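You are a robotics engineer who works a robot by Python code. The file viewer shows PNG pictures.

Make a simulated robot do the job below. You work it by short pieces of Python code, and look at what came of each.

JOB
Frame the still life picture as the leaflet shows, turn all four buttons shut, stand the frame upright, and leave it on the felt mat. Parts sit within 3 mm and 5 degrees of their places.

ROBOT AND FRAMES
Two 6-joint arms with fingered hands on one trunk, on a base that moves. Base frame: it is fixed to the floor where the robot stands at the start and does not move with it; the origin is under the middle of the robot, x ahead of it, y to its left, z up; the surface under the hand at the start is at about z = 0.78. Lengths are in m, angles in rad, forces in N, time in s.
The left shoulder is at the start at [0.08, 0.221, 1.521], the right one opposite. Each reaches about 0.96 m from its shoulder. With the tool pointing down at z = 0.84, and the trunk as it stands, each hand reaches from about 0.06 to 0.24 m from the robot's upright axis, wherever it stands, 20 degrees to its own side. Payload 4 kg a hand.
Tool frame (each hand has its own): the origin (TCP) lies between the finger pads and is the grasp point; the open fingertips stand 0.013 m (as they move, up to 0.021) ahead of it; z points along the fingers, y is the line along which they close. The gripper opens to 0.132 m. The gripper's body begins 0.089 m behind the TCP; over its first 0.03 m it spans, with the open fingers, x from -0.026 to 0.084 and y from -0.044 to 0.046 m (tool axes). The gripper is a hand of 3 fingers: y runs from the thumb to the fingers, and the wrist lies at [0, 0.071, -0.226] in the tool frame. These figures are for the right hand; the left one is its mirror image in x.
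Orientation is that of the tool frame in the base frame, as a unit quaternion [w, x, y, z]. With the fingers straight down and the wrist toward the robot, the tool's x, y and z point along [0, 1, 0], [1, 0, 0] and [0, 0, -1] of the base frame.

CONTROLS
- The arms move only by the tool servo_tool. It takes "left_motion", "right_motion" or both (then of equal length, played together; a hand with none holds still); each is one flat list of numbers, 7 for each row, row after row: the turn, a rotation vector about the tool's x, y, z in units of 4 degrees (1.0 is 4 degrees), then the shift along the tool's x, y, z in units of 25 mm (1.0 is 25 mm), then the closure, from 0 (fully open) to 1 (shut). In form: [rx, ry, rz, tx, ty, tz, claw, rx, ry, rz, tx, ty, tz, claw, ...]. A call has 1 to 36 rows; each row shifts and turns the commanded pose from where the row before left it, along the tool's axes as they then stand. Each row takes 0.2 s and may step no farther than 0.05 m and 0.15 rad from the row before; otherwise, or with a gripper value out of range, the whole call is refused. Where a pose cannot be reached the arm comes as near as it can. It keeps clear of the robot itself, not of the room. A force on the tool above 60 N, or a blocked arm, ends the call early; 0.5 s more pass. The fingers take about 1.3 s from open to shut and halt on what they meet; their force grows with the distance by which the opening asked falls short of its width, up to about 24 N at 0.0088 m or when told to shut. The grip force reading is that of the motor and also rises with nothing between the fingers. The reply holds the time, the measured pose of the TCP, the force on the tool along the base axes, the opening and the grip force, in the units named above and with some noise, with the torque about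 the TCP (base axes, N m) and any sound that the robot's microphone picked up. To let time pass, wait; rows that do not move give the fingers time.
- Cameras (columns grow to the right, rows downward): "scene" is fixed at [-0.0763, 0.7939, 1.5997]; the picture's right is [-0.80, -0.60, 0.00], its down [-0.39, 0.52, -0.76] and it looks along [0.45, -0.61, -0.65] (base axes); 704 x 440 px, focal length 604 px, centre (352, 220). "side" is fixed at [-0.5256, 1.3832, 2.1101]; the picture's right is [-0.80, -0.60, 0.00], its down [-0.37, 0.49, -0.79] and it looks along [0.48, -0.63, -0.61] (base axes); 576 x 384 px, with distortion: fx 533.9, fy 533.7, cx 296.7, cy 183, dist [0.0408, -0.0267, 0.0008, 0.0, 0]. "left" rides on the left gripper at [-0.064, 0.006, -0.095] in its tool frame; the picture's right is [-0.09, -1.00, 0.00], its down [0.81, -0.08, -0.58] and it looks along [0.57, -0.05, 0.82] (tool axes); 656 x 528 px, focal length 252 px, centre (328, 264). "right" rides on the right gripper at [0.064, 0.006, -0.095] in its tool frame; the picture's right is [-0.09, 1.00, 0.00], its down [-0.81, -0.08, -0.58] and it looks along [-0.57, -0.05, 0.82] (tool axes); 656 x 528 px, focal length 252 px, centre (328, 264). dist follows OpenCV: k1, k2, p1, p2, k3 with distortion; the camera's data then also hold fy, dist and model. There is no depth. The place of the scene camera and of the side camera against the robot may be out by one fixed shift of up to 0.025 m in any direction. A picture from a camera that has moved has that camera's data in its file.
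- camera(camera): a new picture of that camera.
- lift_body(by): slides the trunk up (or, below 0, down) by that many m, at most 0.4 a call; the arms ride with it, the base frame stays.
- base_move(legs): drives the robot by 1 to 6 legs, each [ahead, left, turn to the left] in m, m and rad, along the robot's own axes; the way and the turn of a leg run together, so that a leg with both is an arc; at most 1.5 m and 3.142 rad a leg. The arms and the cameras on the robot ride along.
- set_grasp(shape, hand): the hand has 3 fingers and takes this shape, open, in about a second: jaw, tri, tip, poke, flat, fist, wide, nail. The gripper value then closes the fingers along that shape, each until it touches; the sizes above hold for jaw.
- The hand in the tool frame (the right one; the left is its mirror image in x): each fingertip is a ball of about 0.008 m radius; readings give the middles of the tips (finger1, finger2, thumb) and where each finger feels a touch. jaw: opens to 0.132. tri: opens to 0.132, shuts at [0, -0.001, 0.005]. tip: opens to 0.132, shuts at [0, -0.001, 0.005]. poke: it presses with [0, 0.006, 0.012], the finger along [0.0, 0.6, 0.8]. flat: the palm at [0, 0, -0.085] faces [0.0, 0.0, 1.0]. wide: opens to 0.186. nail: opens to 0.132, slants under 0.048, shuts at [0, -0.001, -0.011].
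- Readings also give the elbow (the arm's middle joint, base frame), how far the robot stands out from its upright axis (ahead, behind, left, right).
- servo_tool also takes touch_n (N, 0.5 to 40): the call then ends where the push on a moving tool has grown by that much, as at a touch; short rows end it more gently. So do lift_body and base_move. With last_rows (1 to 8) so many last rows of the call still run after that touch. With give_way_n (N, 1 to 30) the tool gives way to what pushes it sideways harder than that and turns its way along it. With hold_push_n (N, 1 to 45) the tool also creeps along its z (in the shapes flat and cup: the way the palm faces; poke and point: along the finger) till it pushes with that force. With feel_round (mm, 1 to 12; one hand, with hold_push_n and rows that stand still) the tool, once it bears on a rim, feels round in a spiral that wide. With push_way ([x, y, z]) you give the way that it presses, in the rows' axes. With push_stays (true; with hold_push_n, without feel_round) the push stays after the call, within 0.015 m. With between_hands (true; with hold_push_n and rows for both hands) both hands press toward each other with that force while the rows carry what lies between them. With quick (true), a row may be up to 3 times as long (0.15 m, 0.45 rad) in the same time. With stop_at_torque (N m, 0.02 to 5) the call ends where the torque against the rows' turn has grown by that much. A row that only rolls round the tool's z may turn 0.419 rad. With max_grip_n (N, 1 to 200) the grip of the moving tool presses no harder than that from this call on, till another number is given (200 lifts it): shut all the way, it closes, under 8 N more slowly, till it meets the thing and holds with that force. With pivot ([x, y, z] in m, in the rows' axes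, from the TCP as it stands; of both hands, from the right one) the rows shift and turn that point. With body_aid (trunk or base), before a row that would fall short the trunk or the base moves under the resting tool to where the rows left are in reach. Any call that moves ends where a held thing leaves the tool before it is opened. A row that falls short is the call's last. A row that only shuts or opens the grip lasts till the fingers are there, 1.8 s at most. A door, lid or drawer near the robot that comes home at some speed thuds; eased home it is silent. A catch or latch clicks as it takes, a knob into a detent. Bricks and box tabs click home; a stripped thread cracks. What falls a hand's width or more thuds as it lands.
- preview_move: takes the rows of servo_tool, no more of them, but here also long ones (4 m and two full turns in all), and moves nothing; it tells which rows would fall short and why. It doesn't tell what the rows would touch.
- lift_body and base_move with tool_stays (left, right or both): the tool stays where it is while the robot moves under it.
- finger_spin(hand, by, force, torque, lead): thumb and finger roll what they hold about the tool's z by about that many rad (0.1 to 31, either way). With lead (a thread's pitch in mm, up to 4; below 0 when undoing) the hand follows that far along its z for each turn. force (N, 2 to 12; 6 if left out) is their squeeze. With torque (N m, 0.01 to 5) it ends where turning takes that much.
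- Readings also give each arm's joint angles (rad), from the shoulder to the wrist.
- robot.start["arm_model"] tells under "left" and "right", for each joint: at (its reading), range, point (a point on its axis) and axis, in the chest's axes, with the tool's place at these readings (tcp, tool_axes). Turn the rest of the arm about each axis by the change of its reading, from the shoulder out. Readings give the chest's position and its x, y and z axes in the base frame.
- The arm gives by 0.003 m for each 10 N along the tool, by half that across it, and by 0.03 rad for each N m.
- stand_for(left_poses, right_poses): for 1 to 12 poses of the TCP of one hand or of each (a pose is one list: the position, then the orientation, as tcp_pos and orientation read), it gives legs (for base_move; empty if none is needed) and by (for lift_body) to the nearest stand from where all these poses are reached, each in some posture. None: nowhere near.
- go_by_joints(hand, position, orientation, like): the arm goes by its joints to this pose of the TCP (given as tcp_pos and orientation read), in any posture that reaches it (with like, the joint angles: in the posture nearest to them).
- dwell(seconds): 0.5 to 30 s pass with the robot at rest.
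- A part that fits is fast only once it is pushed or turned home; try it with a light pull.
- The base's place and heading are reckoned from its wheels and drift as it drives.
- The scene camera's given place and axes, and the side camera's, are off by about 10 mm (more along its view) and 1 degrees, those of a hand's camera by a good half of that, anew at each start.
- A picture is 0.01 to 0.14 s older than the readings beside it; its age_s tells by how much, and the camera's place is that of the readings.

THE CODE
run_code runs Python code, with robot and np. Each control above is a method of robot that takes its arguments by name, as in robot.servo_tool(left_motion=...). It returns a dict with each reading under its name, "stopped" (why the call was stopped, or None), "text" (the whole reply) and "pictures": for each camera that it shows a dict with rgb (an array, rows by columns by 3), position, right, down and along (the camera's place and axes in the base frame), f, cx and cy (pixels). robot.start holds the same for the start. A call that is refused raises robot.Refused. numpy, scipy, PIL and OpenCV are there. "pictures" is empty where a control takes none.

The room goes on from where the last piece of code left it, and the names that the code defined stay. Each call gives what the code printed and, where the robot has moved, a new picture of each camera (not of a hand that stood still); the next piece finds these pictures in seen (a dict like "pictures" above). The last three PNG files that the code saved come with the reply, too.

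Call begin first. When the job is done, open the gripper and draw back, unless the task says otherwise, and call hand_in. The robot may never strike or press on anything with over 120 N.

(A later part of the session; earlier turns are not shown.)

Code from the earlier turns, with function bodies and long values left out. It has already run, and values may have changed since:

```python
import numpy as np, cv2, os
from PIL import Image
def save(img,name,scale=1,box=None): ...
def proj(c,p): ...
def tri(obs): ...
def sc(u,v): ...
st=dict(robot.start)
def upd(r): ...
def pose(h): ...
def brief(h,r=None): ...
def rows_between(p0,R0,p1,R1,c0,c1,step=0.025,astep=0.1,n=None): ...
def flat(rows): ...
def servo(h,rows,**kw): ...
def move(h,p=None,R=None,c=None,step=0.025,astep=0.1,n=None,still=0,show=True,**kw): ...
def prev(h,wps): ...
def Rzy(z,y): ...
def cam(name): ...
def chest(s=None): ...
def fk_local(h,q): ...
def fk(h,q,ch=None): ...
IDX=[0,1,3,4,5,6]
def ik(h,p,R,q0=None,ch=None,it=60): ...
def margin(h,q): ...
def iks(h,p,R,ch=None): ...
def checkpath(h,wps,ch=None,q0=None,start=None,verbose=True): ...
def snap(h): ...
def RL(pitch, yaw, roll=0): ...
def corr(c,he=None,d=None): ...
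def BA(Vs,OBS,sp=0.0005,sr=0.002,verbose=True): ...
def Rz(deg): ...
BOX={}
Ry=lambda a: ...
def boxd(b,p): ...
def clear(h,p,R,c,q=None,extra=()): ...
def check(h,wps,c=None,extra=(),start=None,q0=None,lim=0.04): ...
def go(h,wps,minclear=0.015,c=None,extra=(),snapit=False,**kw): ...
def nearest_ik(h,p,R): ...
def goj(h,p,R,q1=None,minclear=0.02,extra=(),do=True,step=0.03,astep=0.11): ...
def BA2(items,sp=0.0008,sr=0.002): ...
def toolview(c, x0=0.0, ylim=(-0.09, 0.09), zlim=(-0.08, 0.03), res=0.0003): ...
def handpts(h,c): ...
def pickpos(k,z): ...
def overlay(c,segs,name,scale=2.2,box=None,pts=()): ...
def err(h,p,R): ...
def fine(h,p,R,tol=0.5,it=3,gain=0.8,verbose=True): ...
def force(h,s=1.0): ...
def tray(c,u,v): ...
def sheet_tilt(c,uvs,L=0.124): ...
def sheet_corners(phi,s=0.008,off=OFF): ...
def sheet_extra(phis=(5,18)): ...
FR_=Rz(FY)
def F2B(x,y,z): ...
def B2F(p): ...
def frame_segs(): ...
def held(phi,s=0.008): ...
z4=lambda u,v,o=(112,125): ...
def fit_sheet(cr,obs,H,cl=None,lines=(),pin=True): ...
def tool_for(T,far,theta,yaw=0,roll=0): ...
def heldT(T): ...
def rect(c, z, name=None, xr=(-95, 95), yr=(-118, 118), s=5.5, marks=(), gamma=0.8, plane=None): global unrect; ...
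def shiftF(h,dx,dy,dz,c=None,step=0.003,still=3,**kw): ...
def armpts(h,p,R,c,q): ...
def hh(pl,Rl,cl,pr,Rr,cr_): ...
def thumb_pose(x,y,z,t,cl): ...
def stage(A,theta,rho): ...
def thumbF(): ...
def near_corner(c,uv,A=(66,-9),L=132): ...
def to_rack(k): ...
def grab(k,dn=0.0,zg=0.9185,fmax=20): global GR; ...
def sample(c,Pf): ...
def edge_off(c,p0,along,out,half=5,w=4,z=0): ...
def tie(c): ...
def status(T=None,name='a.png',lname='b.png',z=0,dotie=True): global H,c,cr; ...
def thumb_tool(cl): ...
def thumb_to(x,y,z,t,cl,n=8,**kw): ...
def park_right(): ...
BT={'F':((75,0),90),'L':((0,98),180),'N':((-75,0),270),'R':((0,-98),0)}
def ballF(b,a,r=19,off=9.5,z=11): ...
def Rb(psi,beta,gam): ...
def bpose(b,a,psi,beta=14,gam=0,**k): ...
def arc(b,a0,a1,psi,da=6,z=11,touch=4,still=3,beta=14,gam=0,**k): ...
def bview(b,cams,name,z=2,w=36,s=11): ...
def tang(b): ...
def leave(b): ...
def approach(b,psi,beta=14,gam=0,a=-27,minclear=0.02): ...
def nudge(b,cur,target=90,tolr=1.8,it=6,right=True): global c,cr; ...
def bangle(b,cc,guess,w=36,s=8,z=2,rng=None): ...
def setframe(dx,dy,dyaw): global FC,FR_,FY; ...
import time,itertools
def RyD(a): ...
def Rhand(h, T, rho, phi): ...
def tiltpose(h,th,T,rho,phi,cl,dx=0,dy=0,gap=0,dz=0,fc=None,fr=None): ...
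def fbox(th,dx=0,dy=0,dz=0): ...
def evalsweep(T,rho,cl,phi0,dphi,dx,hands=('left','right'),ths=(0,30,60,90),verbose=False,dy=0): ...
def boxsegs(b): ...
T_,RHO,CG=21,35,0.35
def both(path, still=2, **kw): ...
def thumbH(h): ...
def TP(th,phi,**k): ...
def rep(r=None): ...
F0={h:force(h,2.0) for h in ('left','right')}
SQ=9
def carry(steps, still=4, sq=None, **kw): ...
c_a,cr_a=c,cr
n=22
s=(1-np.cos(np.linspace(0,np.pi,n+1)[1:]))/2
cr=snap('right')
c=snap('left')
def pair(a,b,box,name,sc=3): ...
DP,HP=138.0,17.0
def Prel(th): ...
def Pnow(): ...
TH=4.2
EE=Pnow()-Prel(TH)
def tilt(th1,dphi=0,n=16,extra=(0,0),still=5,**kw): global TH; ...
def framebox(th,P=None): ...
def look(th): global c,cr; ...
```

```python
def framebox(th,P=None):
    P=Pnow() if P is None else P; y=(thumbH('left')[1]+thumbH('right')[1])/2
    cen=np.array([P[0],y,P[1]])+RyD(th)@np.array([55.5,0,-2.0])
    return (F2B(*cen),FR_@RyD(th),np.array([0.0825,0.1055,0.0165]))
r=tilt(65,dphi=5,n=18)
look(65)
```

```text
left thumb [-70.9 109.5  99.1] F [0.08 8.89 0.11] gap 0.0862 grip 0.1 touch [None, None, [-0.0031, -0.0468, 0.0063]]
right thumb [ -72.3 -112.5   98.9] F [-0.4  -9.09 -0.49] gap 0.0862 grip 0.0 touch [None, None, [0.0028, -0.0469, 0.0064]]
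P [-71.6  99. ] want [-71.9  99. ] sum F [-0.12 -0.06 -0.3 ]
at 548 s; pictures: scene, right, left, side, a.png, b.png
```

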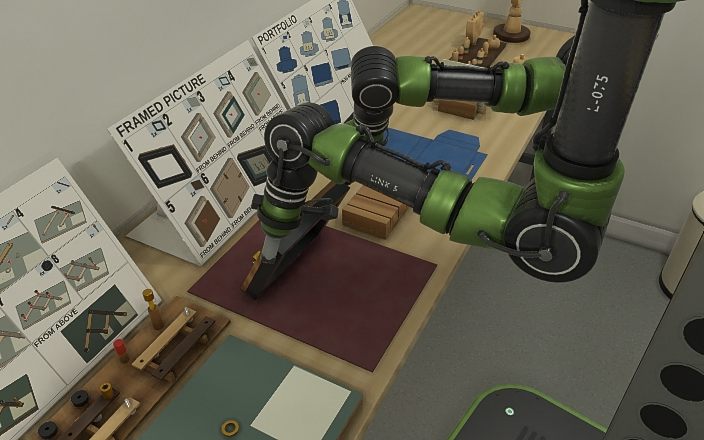

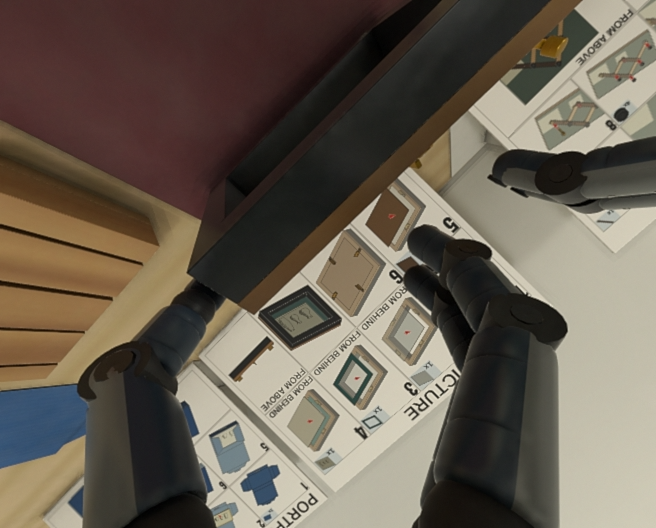

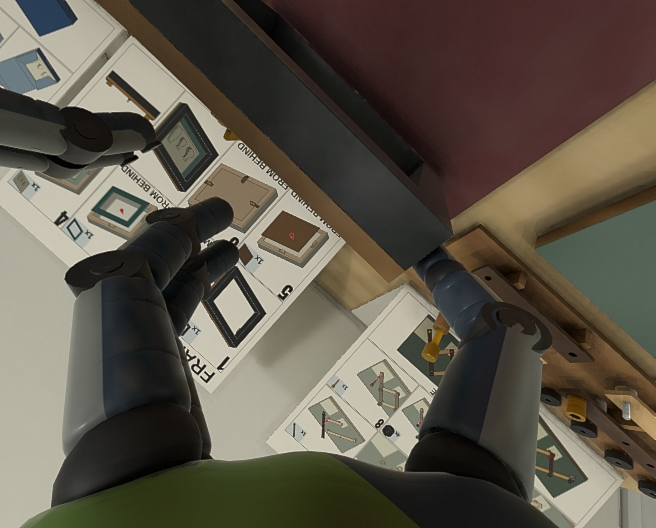

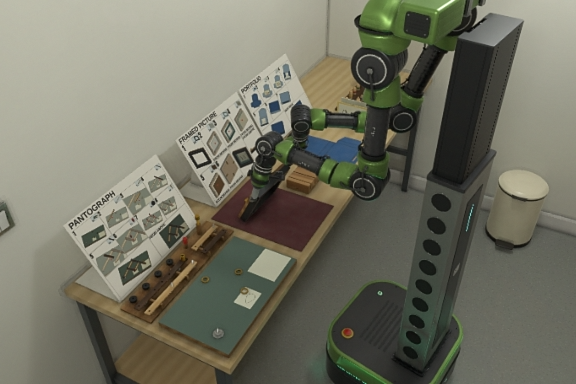

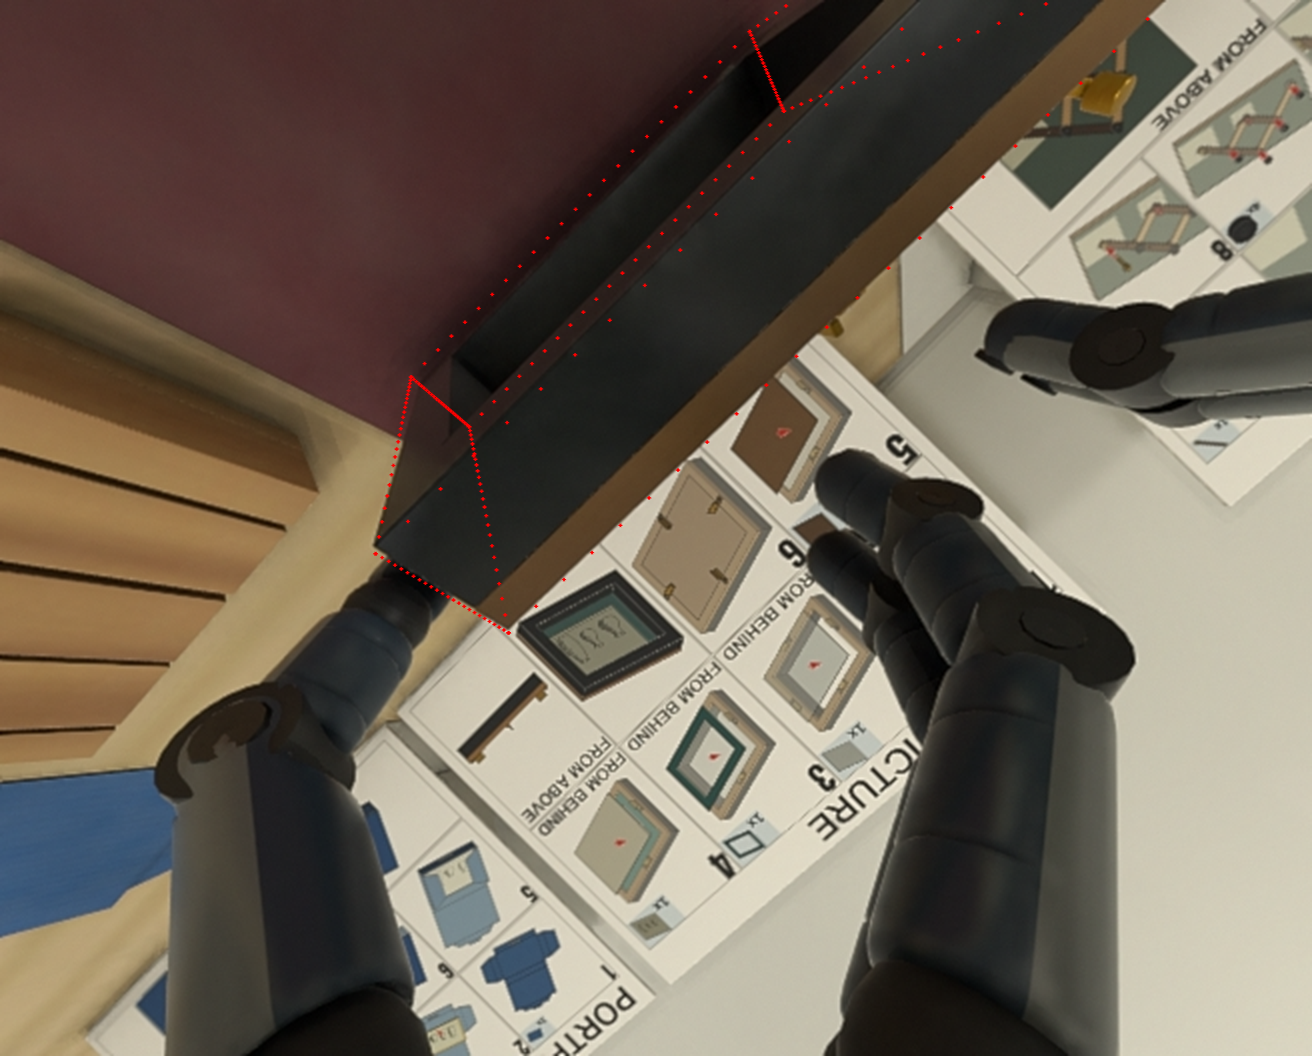

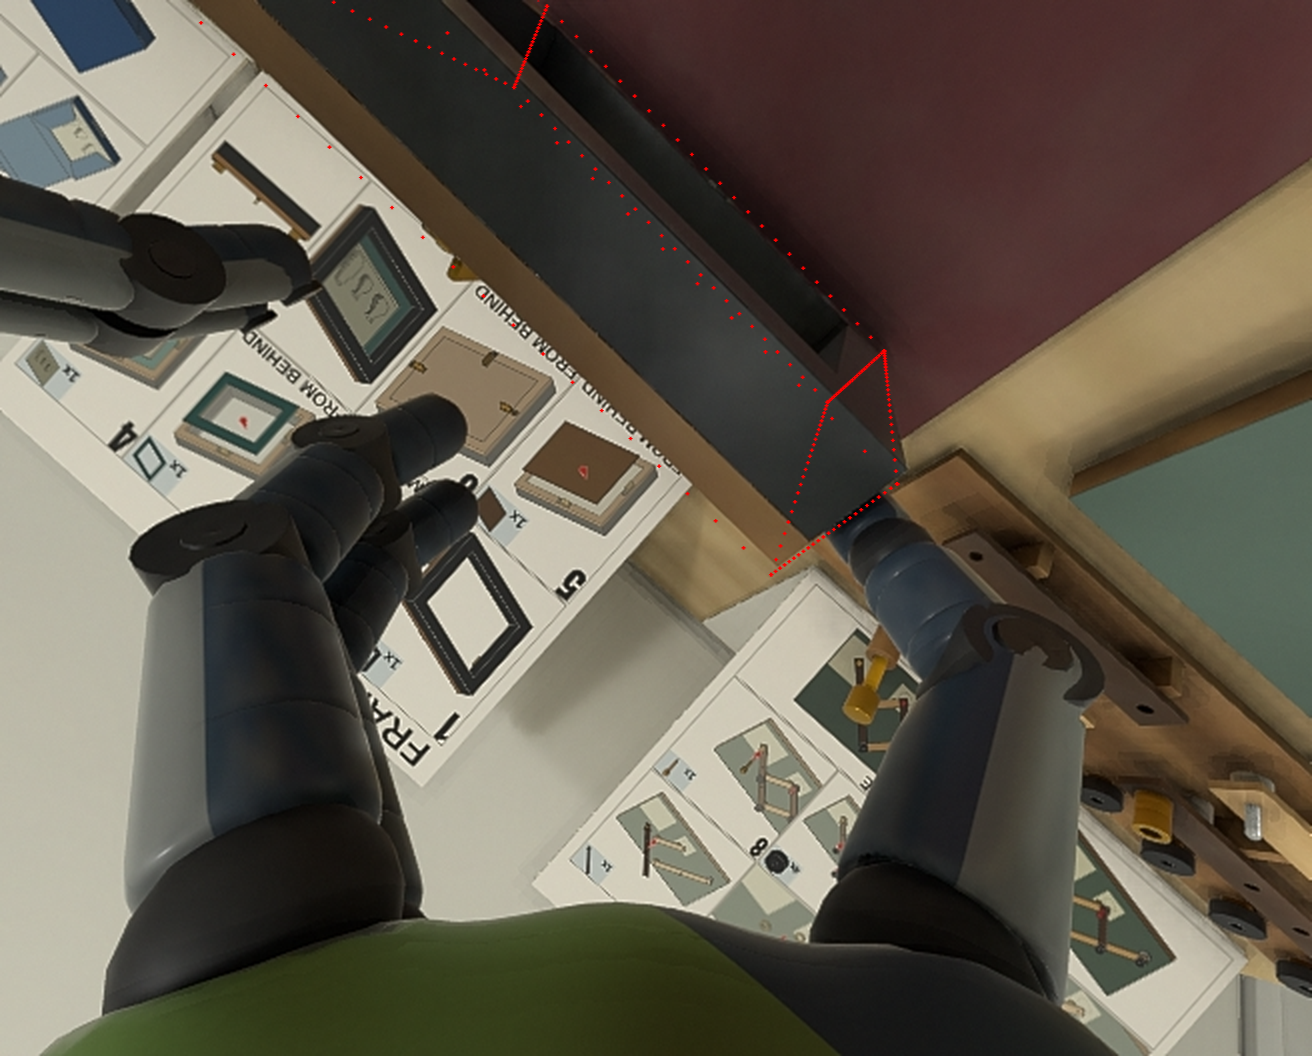

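```python
r=tilt(78,dphi=10,n=12,extra=(0,0.5))
sf=np.array(st['left_mean force'])+np.array(st['right_mean force'])
if not r['stopped'] and sf[2]<4:
    r=tilt(90,dphi=10,n=14,extra=(0.5,0.5))
print({h:(FR_.T@(force(h,2.0)-F0[h])).round(2) for h in ('left','right')})
look(TH)
```

```text
left thumb [-40.  110.2 105.1] F [ 0.4   8.69 -0.76] gap 0.0863 grip 0.1 touch [None, None, [-0.0033, -0.0477, 0.0062]]
right thumb [ -42.9 -112.8  105.3] F [-0.72 -9.8  -0.51] gap 0.0853 grip 0.1 touch [None, None, [0.003, -0.0465, 0.0057]]
P [-41.4 105.2] want [-41.  105.7] sum F [-0.12 -0.96 -1.19]
left thumb [ -9.3 110.8 106.8] F [ 0.53  8.33 -1.43] gap 0.0873 grip 0.1 touch [None, None, [-0.0035, -0.0469, 0.0069]]
right thumb [ -10.8 -111.3  104.6] F [ 0.12 -9.2  -0.08] gap 0.0863 grip 0.1 touch [None, None, [0.0028, -0.0464, 0.0065]]
P [-10.  105.7] want [-11.5 105.2] sum F [ 0.86 -0.72 -1.43]
{'left': array([ 0.35,  8.86, -1.6 ]), 'right': array([ 0.31, -9.23,  0.56])}
at 560 s; pictures: scene, right, left, side, a.png, b.png
```

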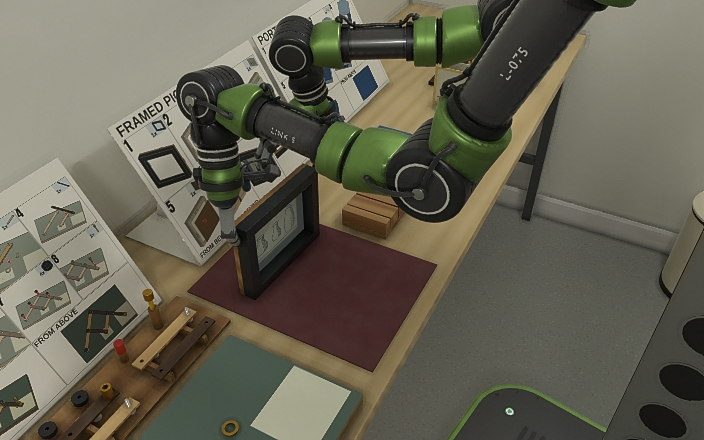

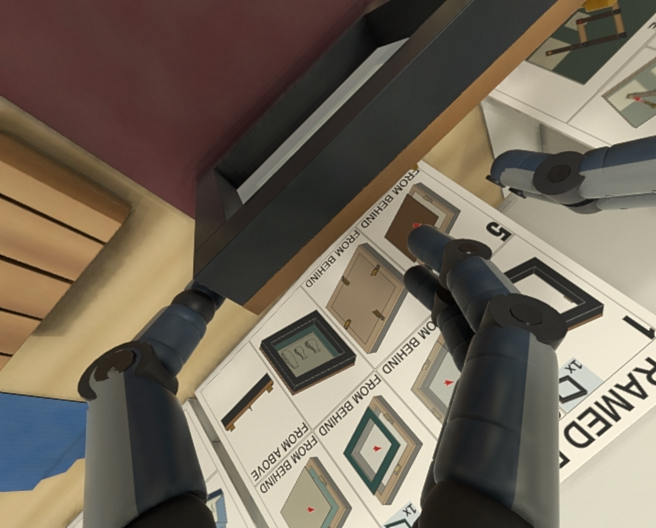

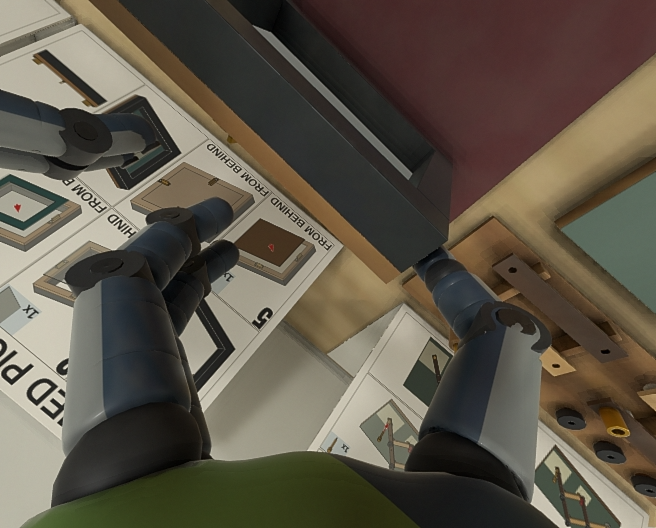

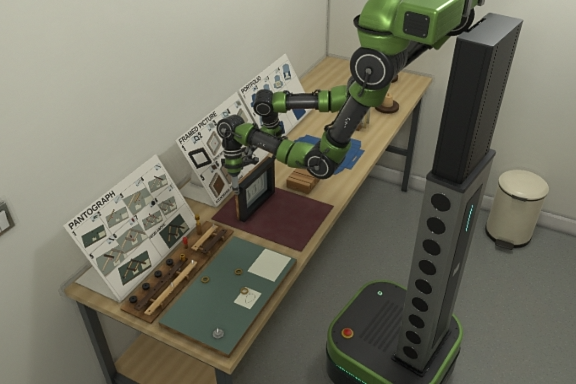

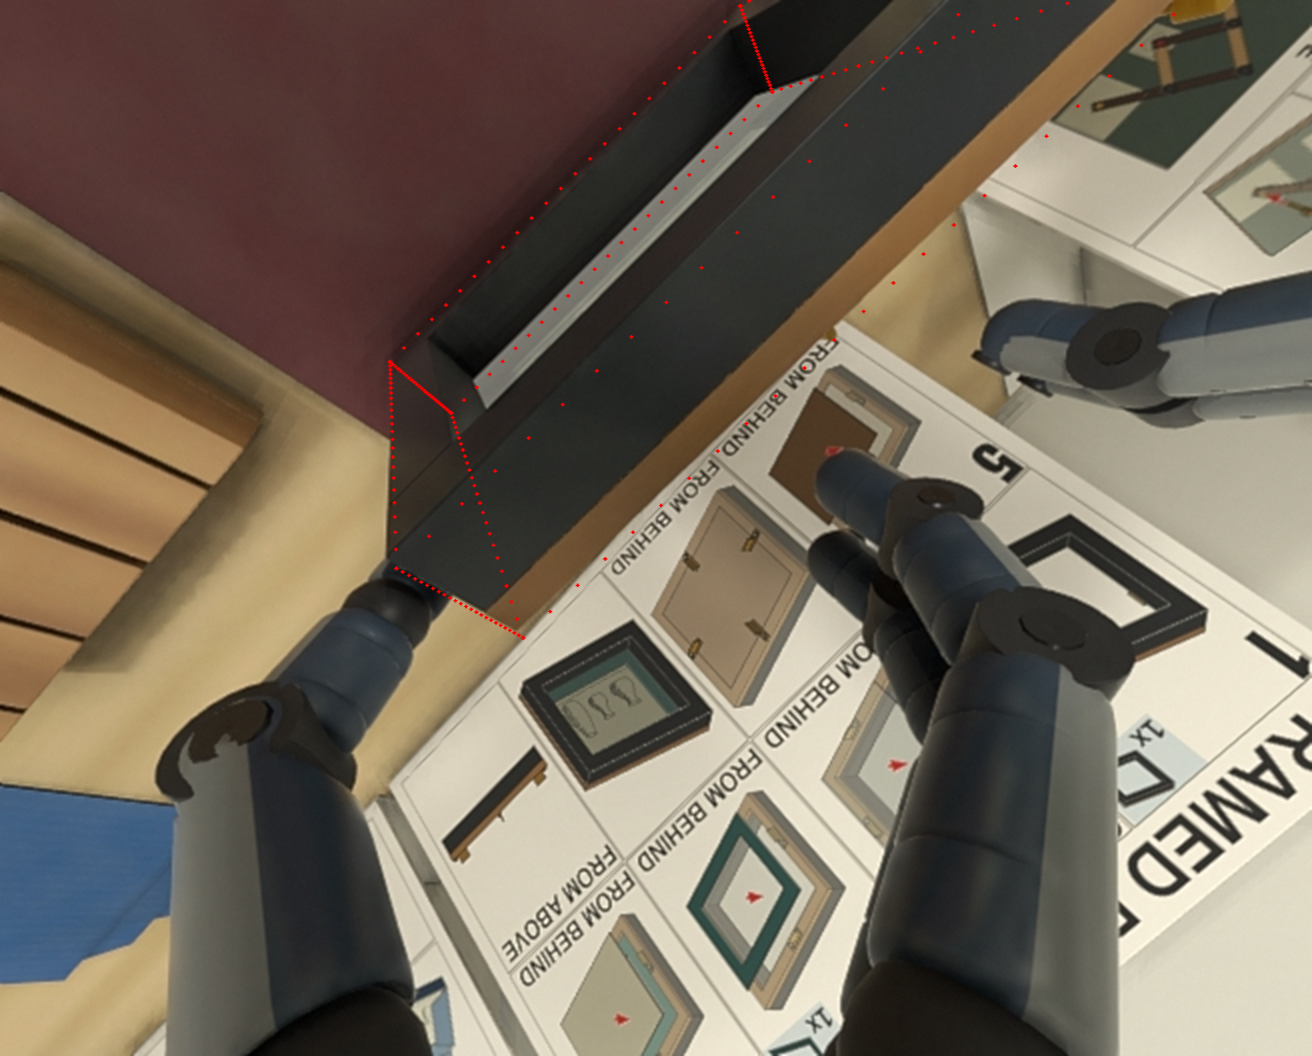

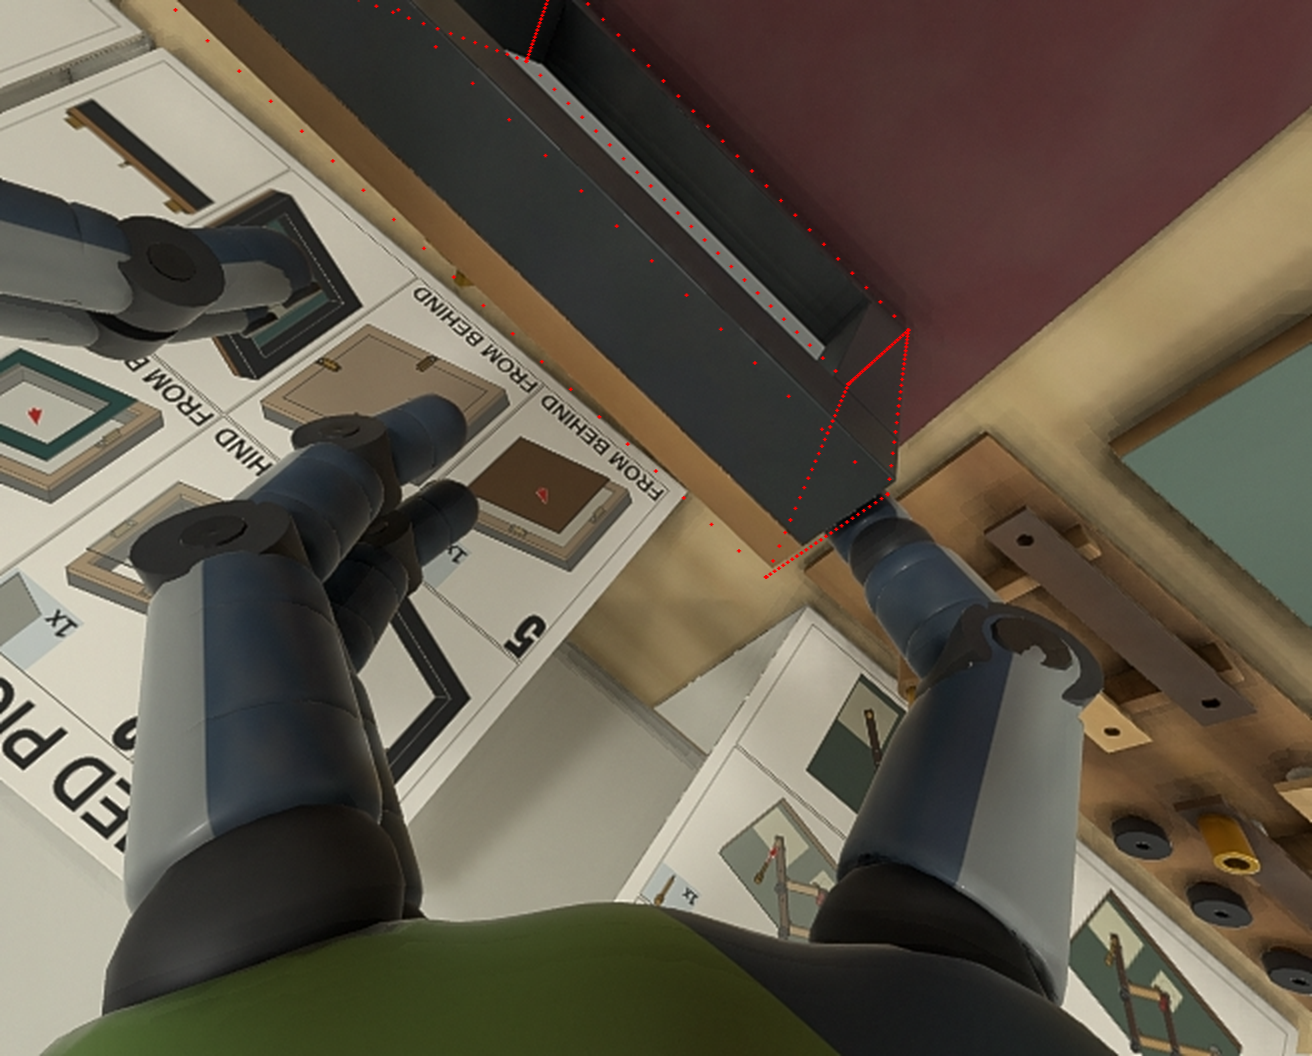

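```python
r=carry([(0,0,-0.5,0),(0,0,-1.0,0)],still=6)
def sumF(s=2.0):
    r=upd(robot.dwell(seconds=s)); a={h:(FR_.T@(np.array(r[h+'_mean force'])-F0[h])).round(2) for h in ('left','right')}; print(a,'sum',(a['left']+a['right']).round(2),'P',Pnow().round(1)); return a
sumF()
c_a,cr_a=snap('left'),snap('right')
r=carry([],still=8,sq=3)
sumF()
sc=cam('scene'); save(sc['rgb'],'a.png',5,(180,130,380,320))
```

```text
left thumb [ -9.2 110.8 106.3] F [ 0.2   9.22 -0.18] gap 0.087 grip 0.2 touch [None, None, [-0.0034, -0.0467, 0.0058]]
right thumb [ -10.7 -111.7  104.2] F [ 0.36 -8.63  1.42] gap 0.0862 grip 0.1 touch [None, None, [0.0032, -0.0473, 0.0069]]
{'left': array([0.39, 8.92, 0.12]), 'right': array([ 0.45, -8.52,  1.21])} sum [0.84 0.4  1.33] P [-10.2 104.4]
left thumb [ -8.2 110.6 104.9] F [ 0.38  4.99 -0.64] gap 0.085 grip 0.0 touch [None, None, [-0.0041, -0.0454, 0.0058]]
right thumb [ -11.  -112.   104.5] F [ 0.32 -5.16 -0.03] gap 0.0847 grip 0.1 touch [None, None, [0.0046, -0.045, 0.0065]]
{'left': array([0.37, 1.82, 0.29]), 'right': array([ 0.34, -1.74,  0.3 ])} sum [0.71 0.08 0.59] P [-10.  104.4]
at 568 s; pictures: scene, side, a.png
```

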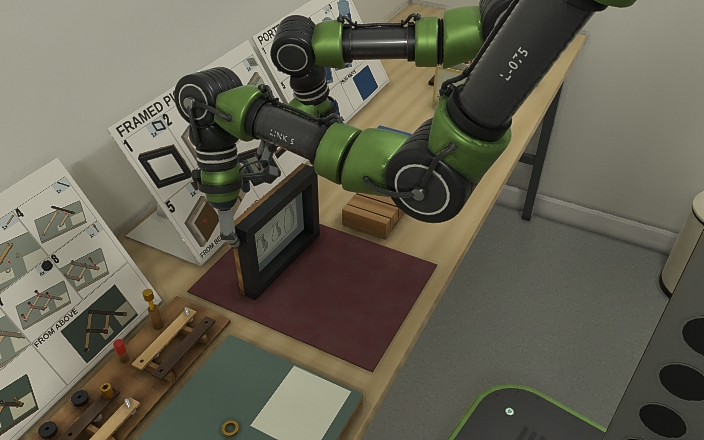

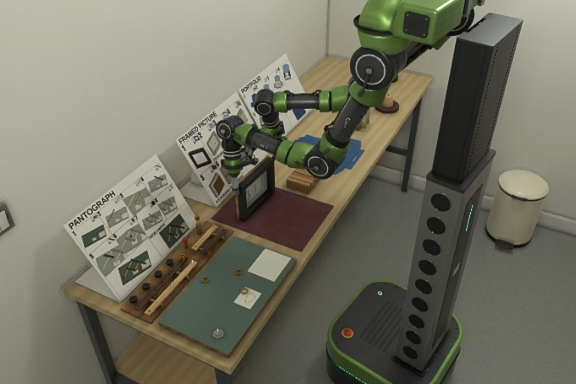

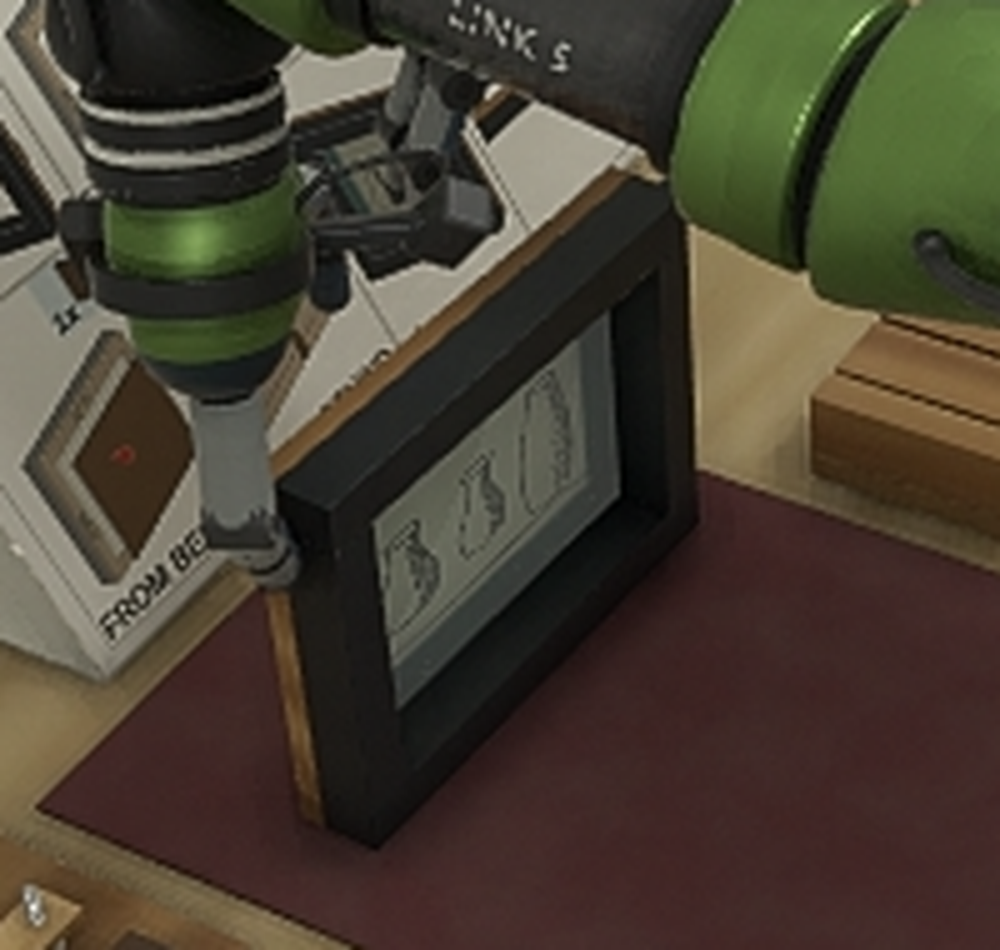

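```python
for i in range(3):
    r=carry([(0.6,0,0,0.2),(1.2,0,-0.1,0.4)],still=5,sq=3.5)
    a=sumF(2.5)
    if a['left'][0]+a['right'][0]<0.3: break
```

```text
left thumb [ -8.4 112.7 102.1] F [0.44 2.26 0.21] gap 0.0887 grip 0.0 touch [None, None, [-0.0041, -0.0475, 0.0068]]
right thumb [  -9.8 -111.5  105.3] F [ 0.19 -2.67  0.41] gap 0.0868 grip 0.0 touch [None, None, [0.0043, -0.0467, 0.0068]]
{'left': array([ 0.29,  3.93, -0.12]), 'right': array([ 0.25, -3.97,  0.41])} sum [ 0.54 -0.04  0.29] P [ -9. 104.]
left thumb [ -8.  111.6 105. ] F [ 0.32  4.43 -0.27] gap 0.0861 grip 0.0 touch [None, None, [-0.0036, -0.0455, 0.0068]]
right thumb [  -8.6 -111.2  102.5] F [-0.62 -3.69 -0.09] gap 0.0872 grip 0.0 touch [None, None, [0.0039, -0.0455, 0.0076]]
{'left': array([ 0.3 ,  4.37, -0.06]), 'right': array([-0.5 , -2.94, -0.46])} sum [-0.2   1.43 -0.52] P [ -8.1 103.6]
at 576 s; pictures: scene, side
```

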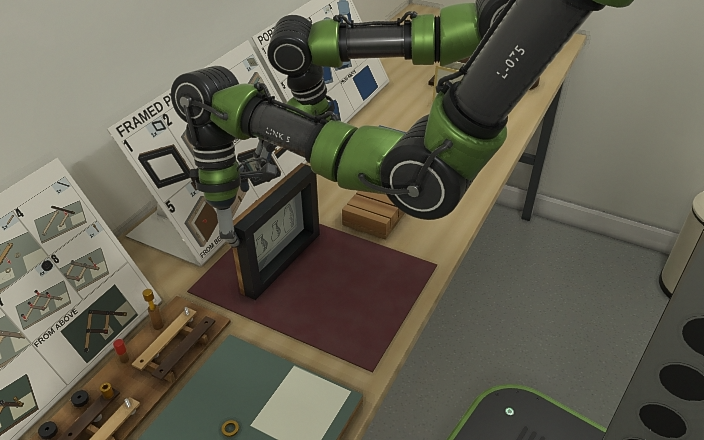

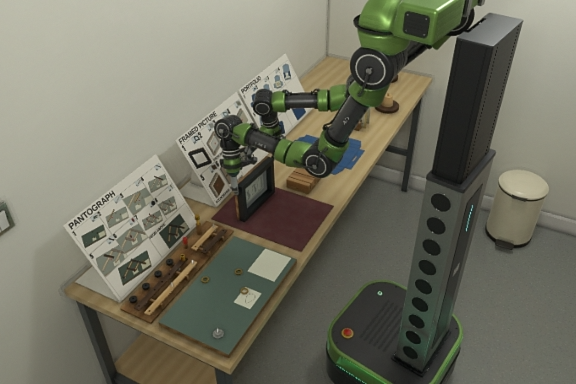

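```python
def apart(steps,still=4,**kw):
    start=(pose('left'),pose('right')); path=[]
    for dx,g,dz in steps:
        path.append(tuple((p+FR_@np.array([dx,s*g,dz])/1000,R) for (p,R),s in zip(start,(1,-1))))
    r=both(path,still=still,start=start,**kw); rep(r); return r
PF=Pnow(); FB=framebox(90,PF)
r=apart([(0,g,0) for g in (0.7,1.4,2.1,2.8,3.6,4.5,5.5,7,9,12,15,18)])
sumF(3.0)
cr=snap('right'); c=snap('left'); sg=boxsegs(FB)
overlay(cr,sg,'a.png',2); overlay(c,sg,'b.png',2)
```

```text
left thumb [ -7.8 128.2 103.6] F [-0.03  0.2  -0.15] gap 0.0863 grip 0.1 touch None
right thumb [  -7.8 -129.9  103.9] F [-0.04 -0.15  0.04] gap 0.0865 grip 0.0 touch None
{'left': array([0.14, 0.09, 0.19]), 'right': array([ 0.08,  0.07, -0.05])} sum [0.22 0.16 0.14] P [ -7.8 103.7]
at 583 s; pictures: scene, right, left, side, a.png, b.png
```

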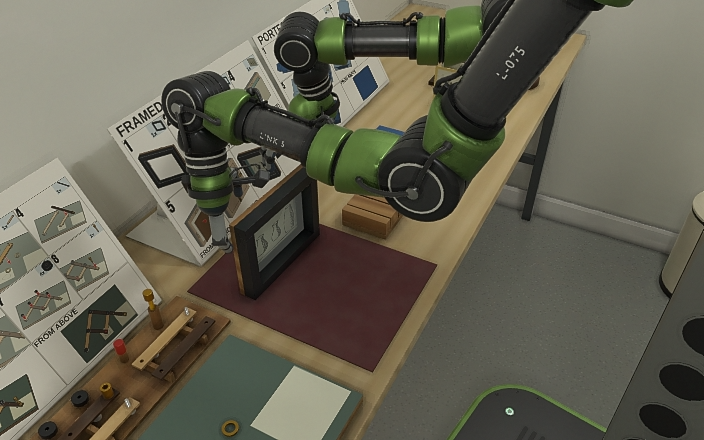

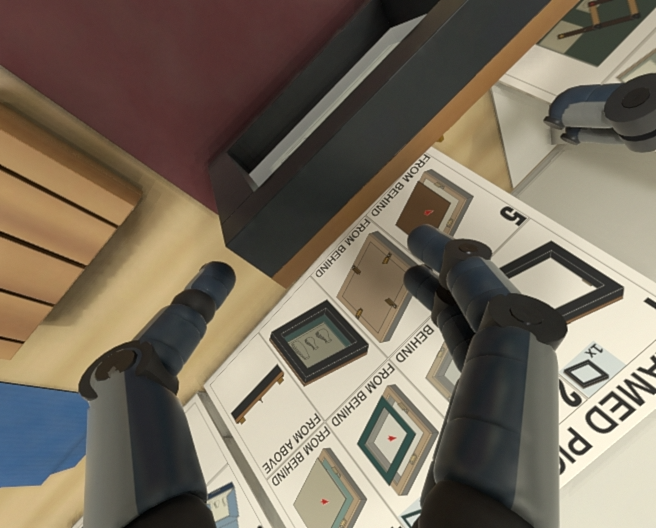

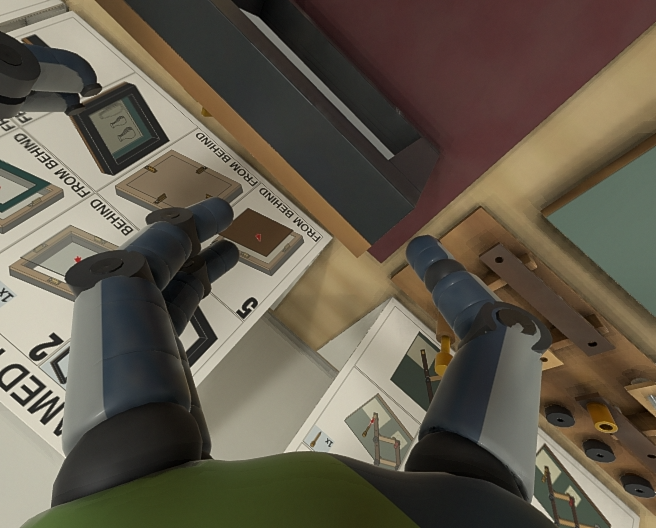

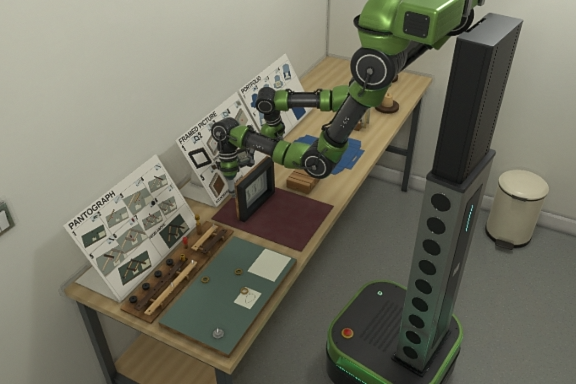

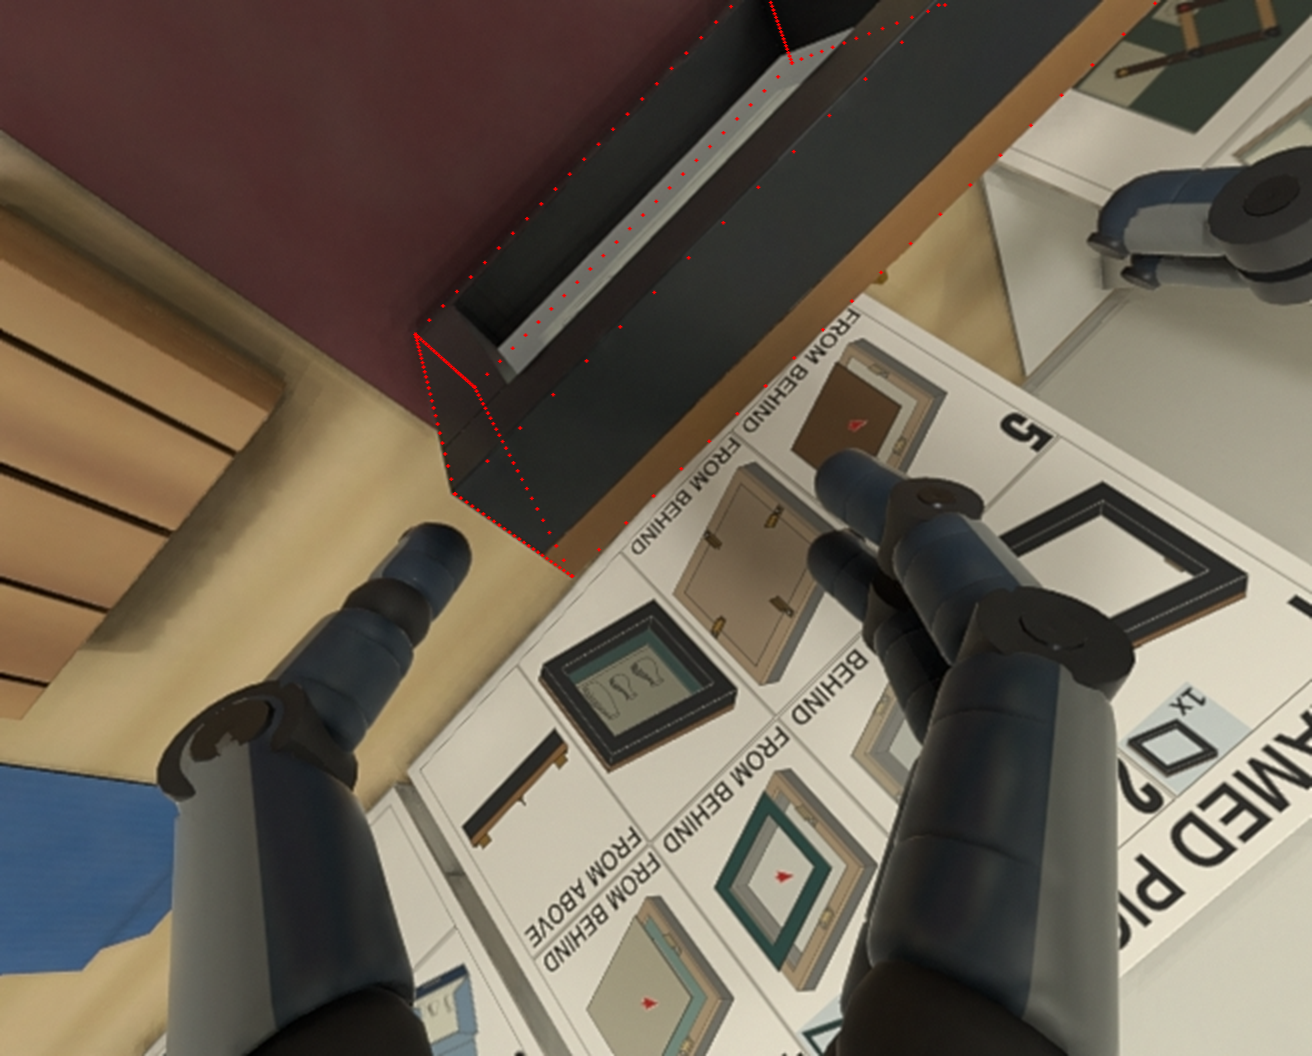

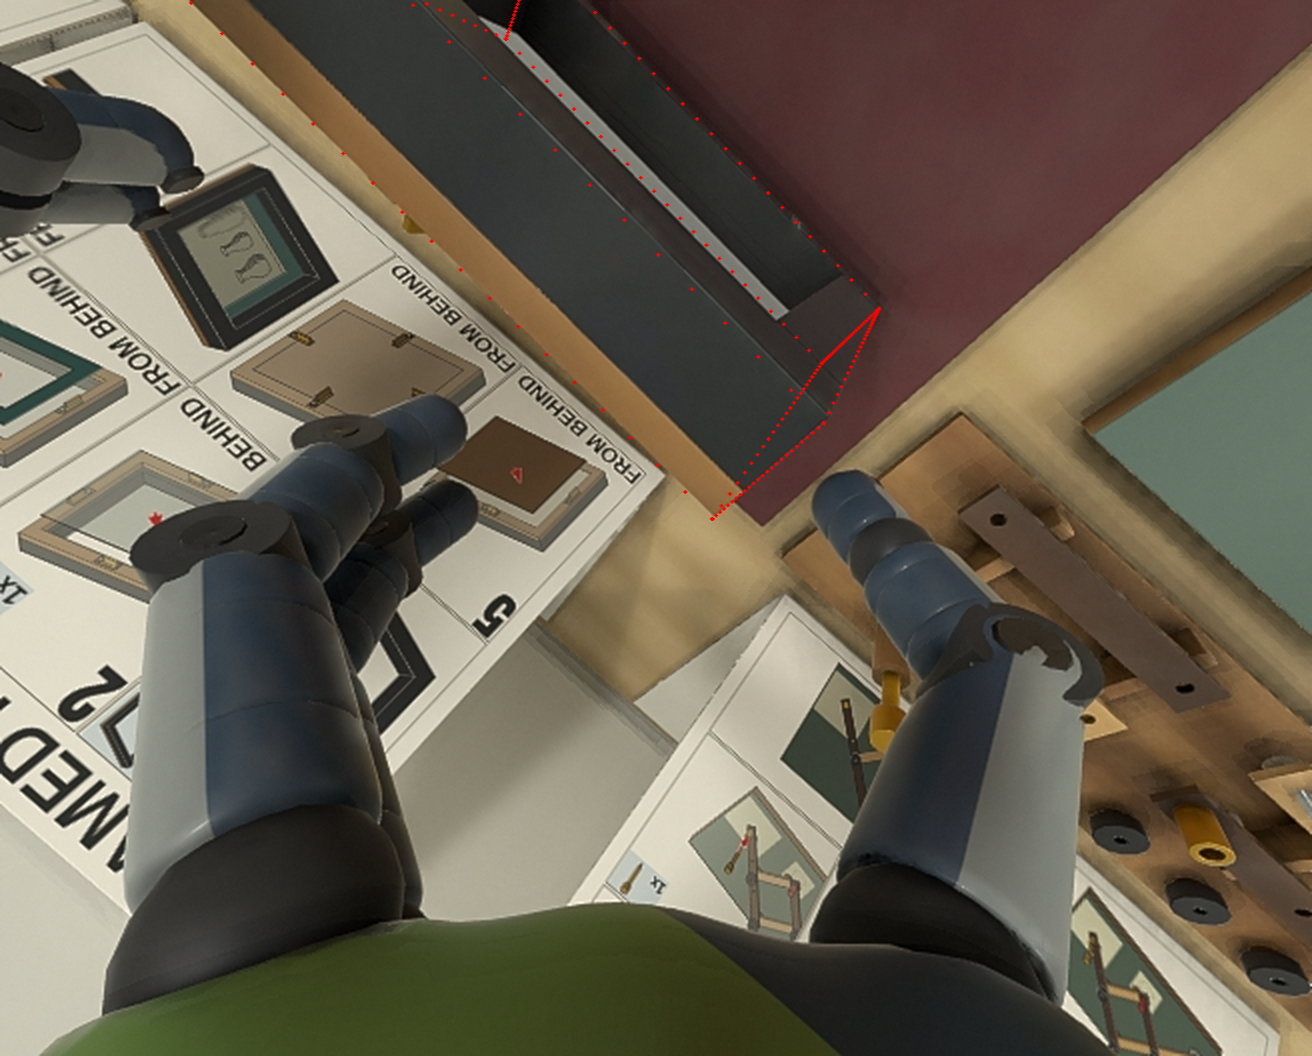

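```python
BOX['frame']=(FB[0]+FR_@np.array([0.007,0,0]),FB[1],np.array([0.0825,0.1055,0.0235]))
print(BOX['frame'][0])
(pl,Rl),(pr,Rr)=pose('left'),pose('right')
wl=[(pl+FR_@np.array([0,0.025,0.012]),Rl),(pl+FR_@np.array([-0.02,0.075,0.075]),FR_@RyD(-20)@FR_.T@Rl)]
wr=[(pr+FR_@np.array([0,-0.025,0.012]),Rr),(pr+FR_@np.array([-0.02,-0.10,0.075]),FR_@RyD(-20)@FR_.T@Rr)]
print(go('left',wl,minclear=0.012,step=0.012))
print(go('right',wr,minclear=0.012,step=0.012))
```

```text
[0.5682 0.1972 0.8646]
to [0.576  0.3144 0.9566] q [ 0.24  0.33  1.39 -0.25 -1.87 -1.2 ] mg 0.14 err 0.0000 jump 0.05 frame:0.021(tip)
to [0.5506 0.3619 1.0196] q [ 0.39  0.11  1.82 -0.16 -1.71 -1.3 ] mg 0.16 err 0.0000 jump 0.11 frame:0.033(tip)
left p [0.5769 0.3151 0.957 ] z [ 0.228 -0.341 -0.912] y [ 0.578 -0.706  0.408] F [0.6, -0.5, -0.1] T [0.03, 0.02, 0.0] gap 0.0863 grip 0.0 stop None
left p [0.5495 0.362  1.0218] z [ 0.528 -0.304 -0.793] y [ 0.41  -0.726  0.552] F [0.5, 0.0, -1.1] T [-0.02, 0.01, 0.0] gap 0.0863 grip 0.1 stop None
True
to [0.6003 0.0847 0.9578] q [-0.49  0.6   0.97 -0.15 -1.8  -0.64] mg 0.21 err 0.0000 jump 0.08 frame:0.022(tip)
to [0.5887 0.0079 1.0208] q [-0.43  0.24  1.65 -0.27 -1.78 -0.73] mg 0.18 err 0.0000 jump 0.15 frame:0.032(tip)
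right p [0.6    0.0839 0.9559] z [ 0.164  0.378 -0.911] y [0.405 0.817 0.411] F [0.0, 0.2, -0.8] T [-0.02, 0.01, 0.04] gap 0.0865 grip 0.0 stop None
right p [0.5893 0.0088 1.024 ] z [ 0.451  0.413 -0.791] y [0.236 0.799 0.552] F [-1.0, 0.0, 1.4] T [0.01, 0.04, -0.01] gap 0.0865 grip 0.1 stop None
True
at 589 s; pictures: scene, right, left, side
```

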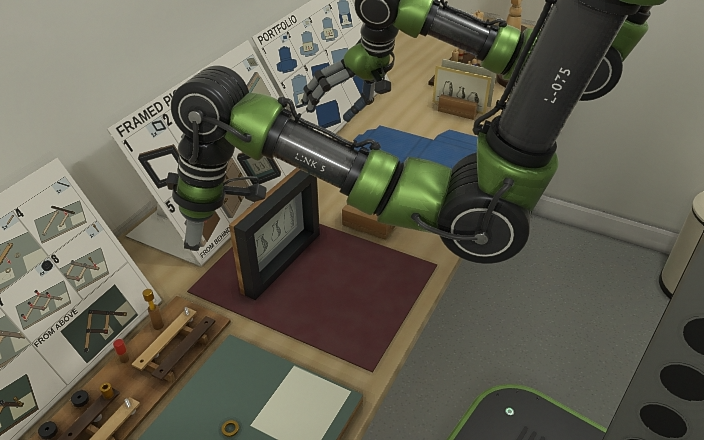

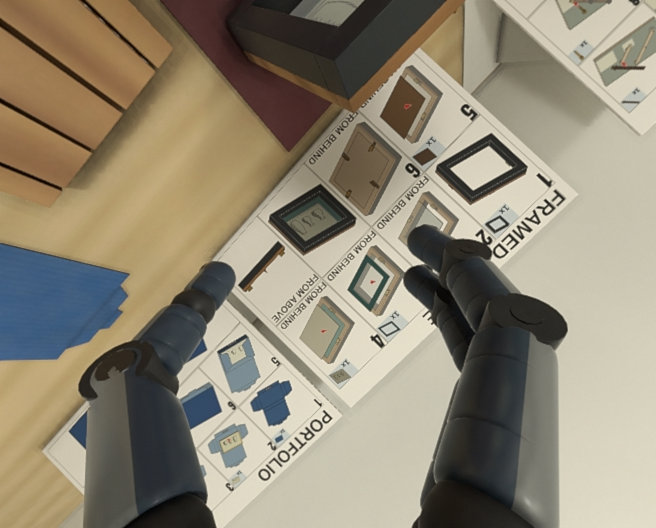

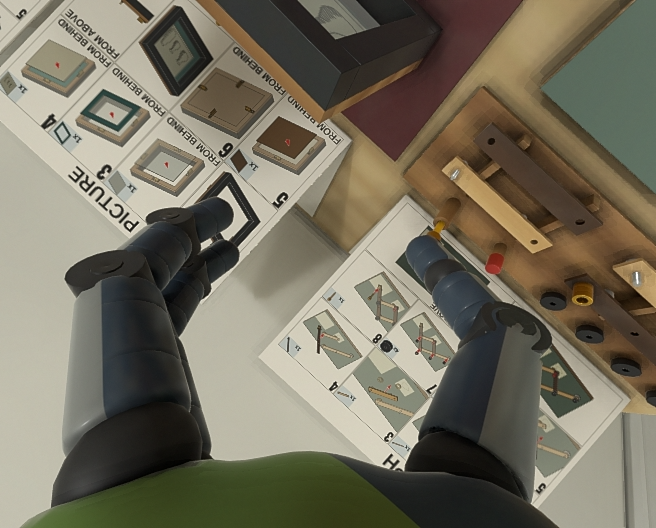

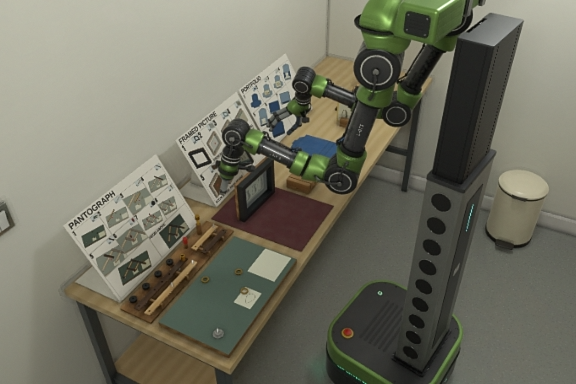

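```python
FS=FB[0]; RS=FB[1]   # standing frame: centre and axes (old frame axes turned up)
def S2B(x,y,z): return FS+RS@np.array([x,y,z+16.5])/1000
bpts=[S2B(*BT[b][0],3) for b in 'FLNR']
def camof(h,p,R):
    s=1 if h=='right' else -1
    return dict(position=p+R@np.array([s*0.064,0.006,-0.095]),right=R@np.array([-0.09,s*1.0,0]),down=R@np.array([-s*0.81,-0.08,-0.58]),along=R@np.array([-s*0.57,-0.05,0.82]),f=252,cx=328,cy=264)
def vis(cc,pts):
    for x in pts:
        if (x-cc['position'])@cc['along']<0.03: return False
        u,v=proj(cc,x)
        if not(25<u<630 and 20<v<430): return False
        if v>215 and (60<u<250 or 390<u<580): return False
    return True
rng_=np.random.default_rng(1); best=[]; t0=time.time(); q0=np.array(st['right_joint angles'])
while time.time()-t0<25:
    p=np.array([rng_.uniform(0.62,0.75),rng_.uniform(-0.02,0.22),rng_.uniform(0.95,1.08)]); ang=(rng_.uniform(30,85),rng_.uniform(20,90),rng_.uniform(120,240)); R=RL(*ang)
    cc=camof('right',p,R)
    if not vis(cc,bpts): continue
    d=cc['position']-S2B(0,0,0); sc_=(d@RS[:,2])/np.linalg.norm(d)**2
    if sc_<0.8: continue
    if min(v[0] for v in clear('right',p,R,CG).values())<0.04: continue
    q,e=ik('right',p,R,q0,it=40)
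    if e>1e-3 or margin('right',q)<0.12: continue
    if min(v[0] for v in clear('right',p,R,CG,q).values())<0.04: continue
    best.append((sc_,p,ang,q))
best.sort(key=lambda x:-x[0])
for b in best[:6]: print(round(b[0],2),b[1].round(3),np.round(b[2]),b[3][IDX].round(2),{k:round(v[0],3) for k,v in clear('right',b[1],RL(*b[2]),CG,b[3]).items() if v[0]<0.08})
```

```text
1.52 [0.647 0.153 1.008] [ 75.  76. 234.] [-0.41  0.81  0.63  0.94 -1.36  1.37] {'frame': np.float64(0.06)}
1.47 [0.739 0.154 1.04 ] [ 56.  53. 216.] [-0.33  0.94  0.37  1.21 -1.13  0.95] {'leaf': np.float64(0.053)}
1.43 [0.641 0.158 1.021] [ 82.  71. 231.] [-0.46  0.84  0.66  0.81 -1.38  1.54] {'frame': np.float64(0.07)}
1.4 [0.727 0.103 1.01 ] [ 48.  58. 230.] [-0.23  0.76  0.51  1.43 -1.18  0.89] {'leaf': np.float64(0.057)}
1.37 [0.741 0.082 1.   ] [ 52.  46. 229.] [-0.24  0.65  0.73  1.32 -0.98  1.12] {'leaf': np.float64(0.054)}
1.35 [0.659 0.065 0.994] [ 71.  87. 232.] [-0.25  0.94  0.32  0.94 -1.56  0.96] {'frame': np.float64(0.053)}
at 589 s; pictures: none, as the robot has not moved
```

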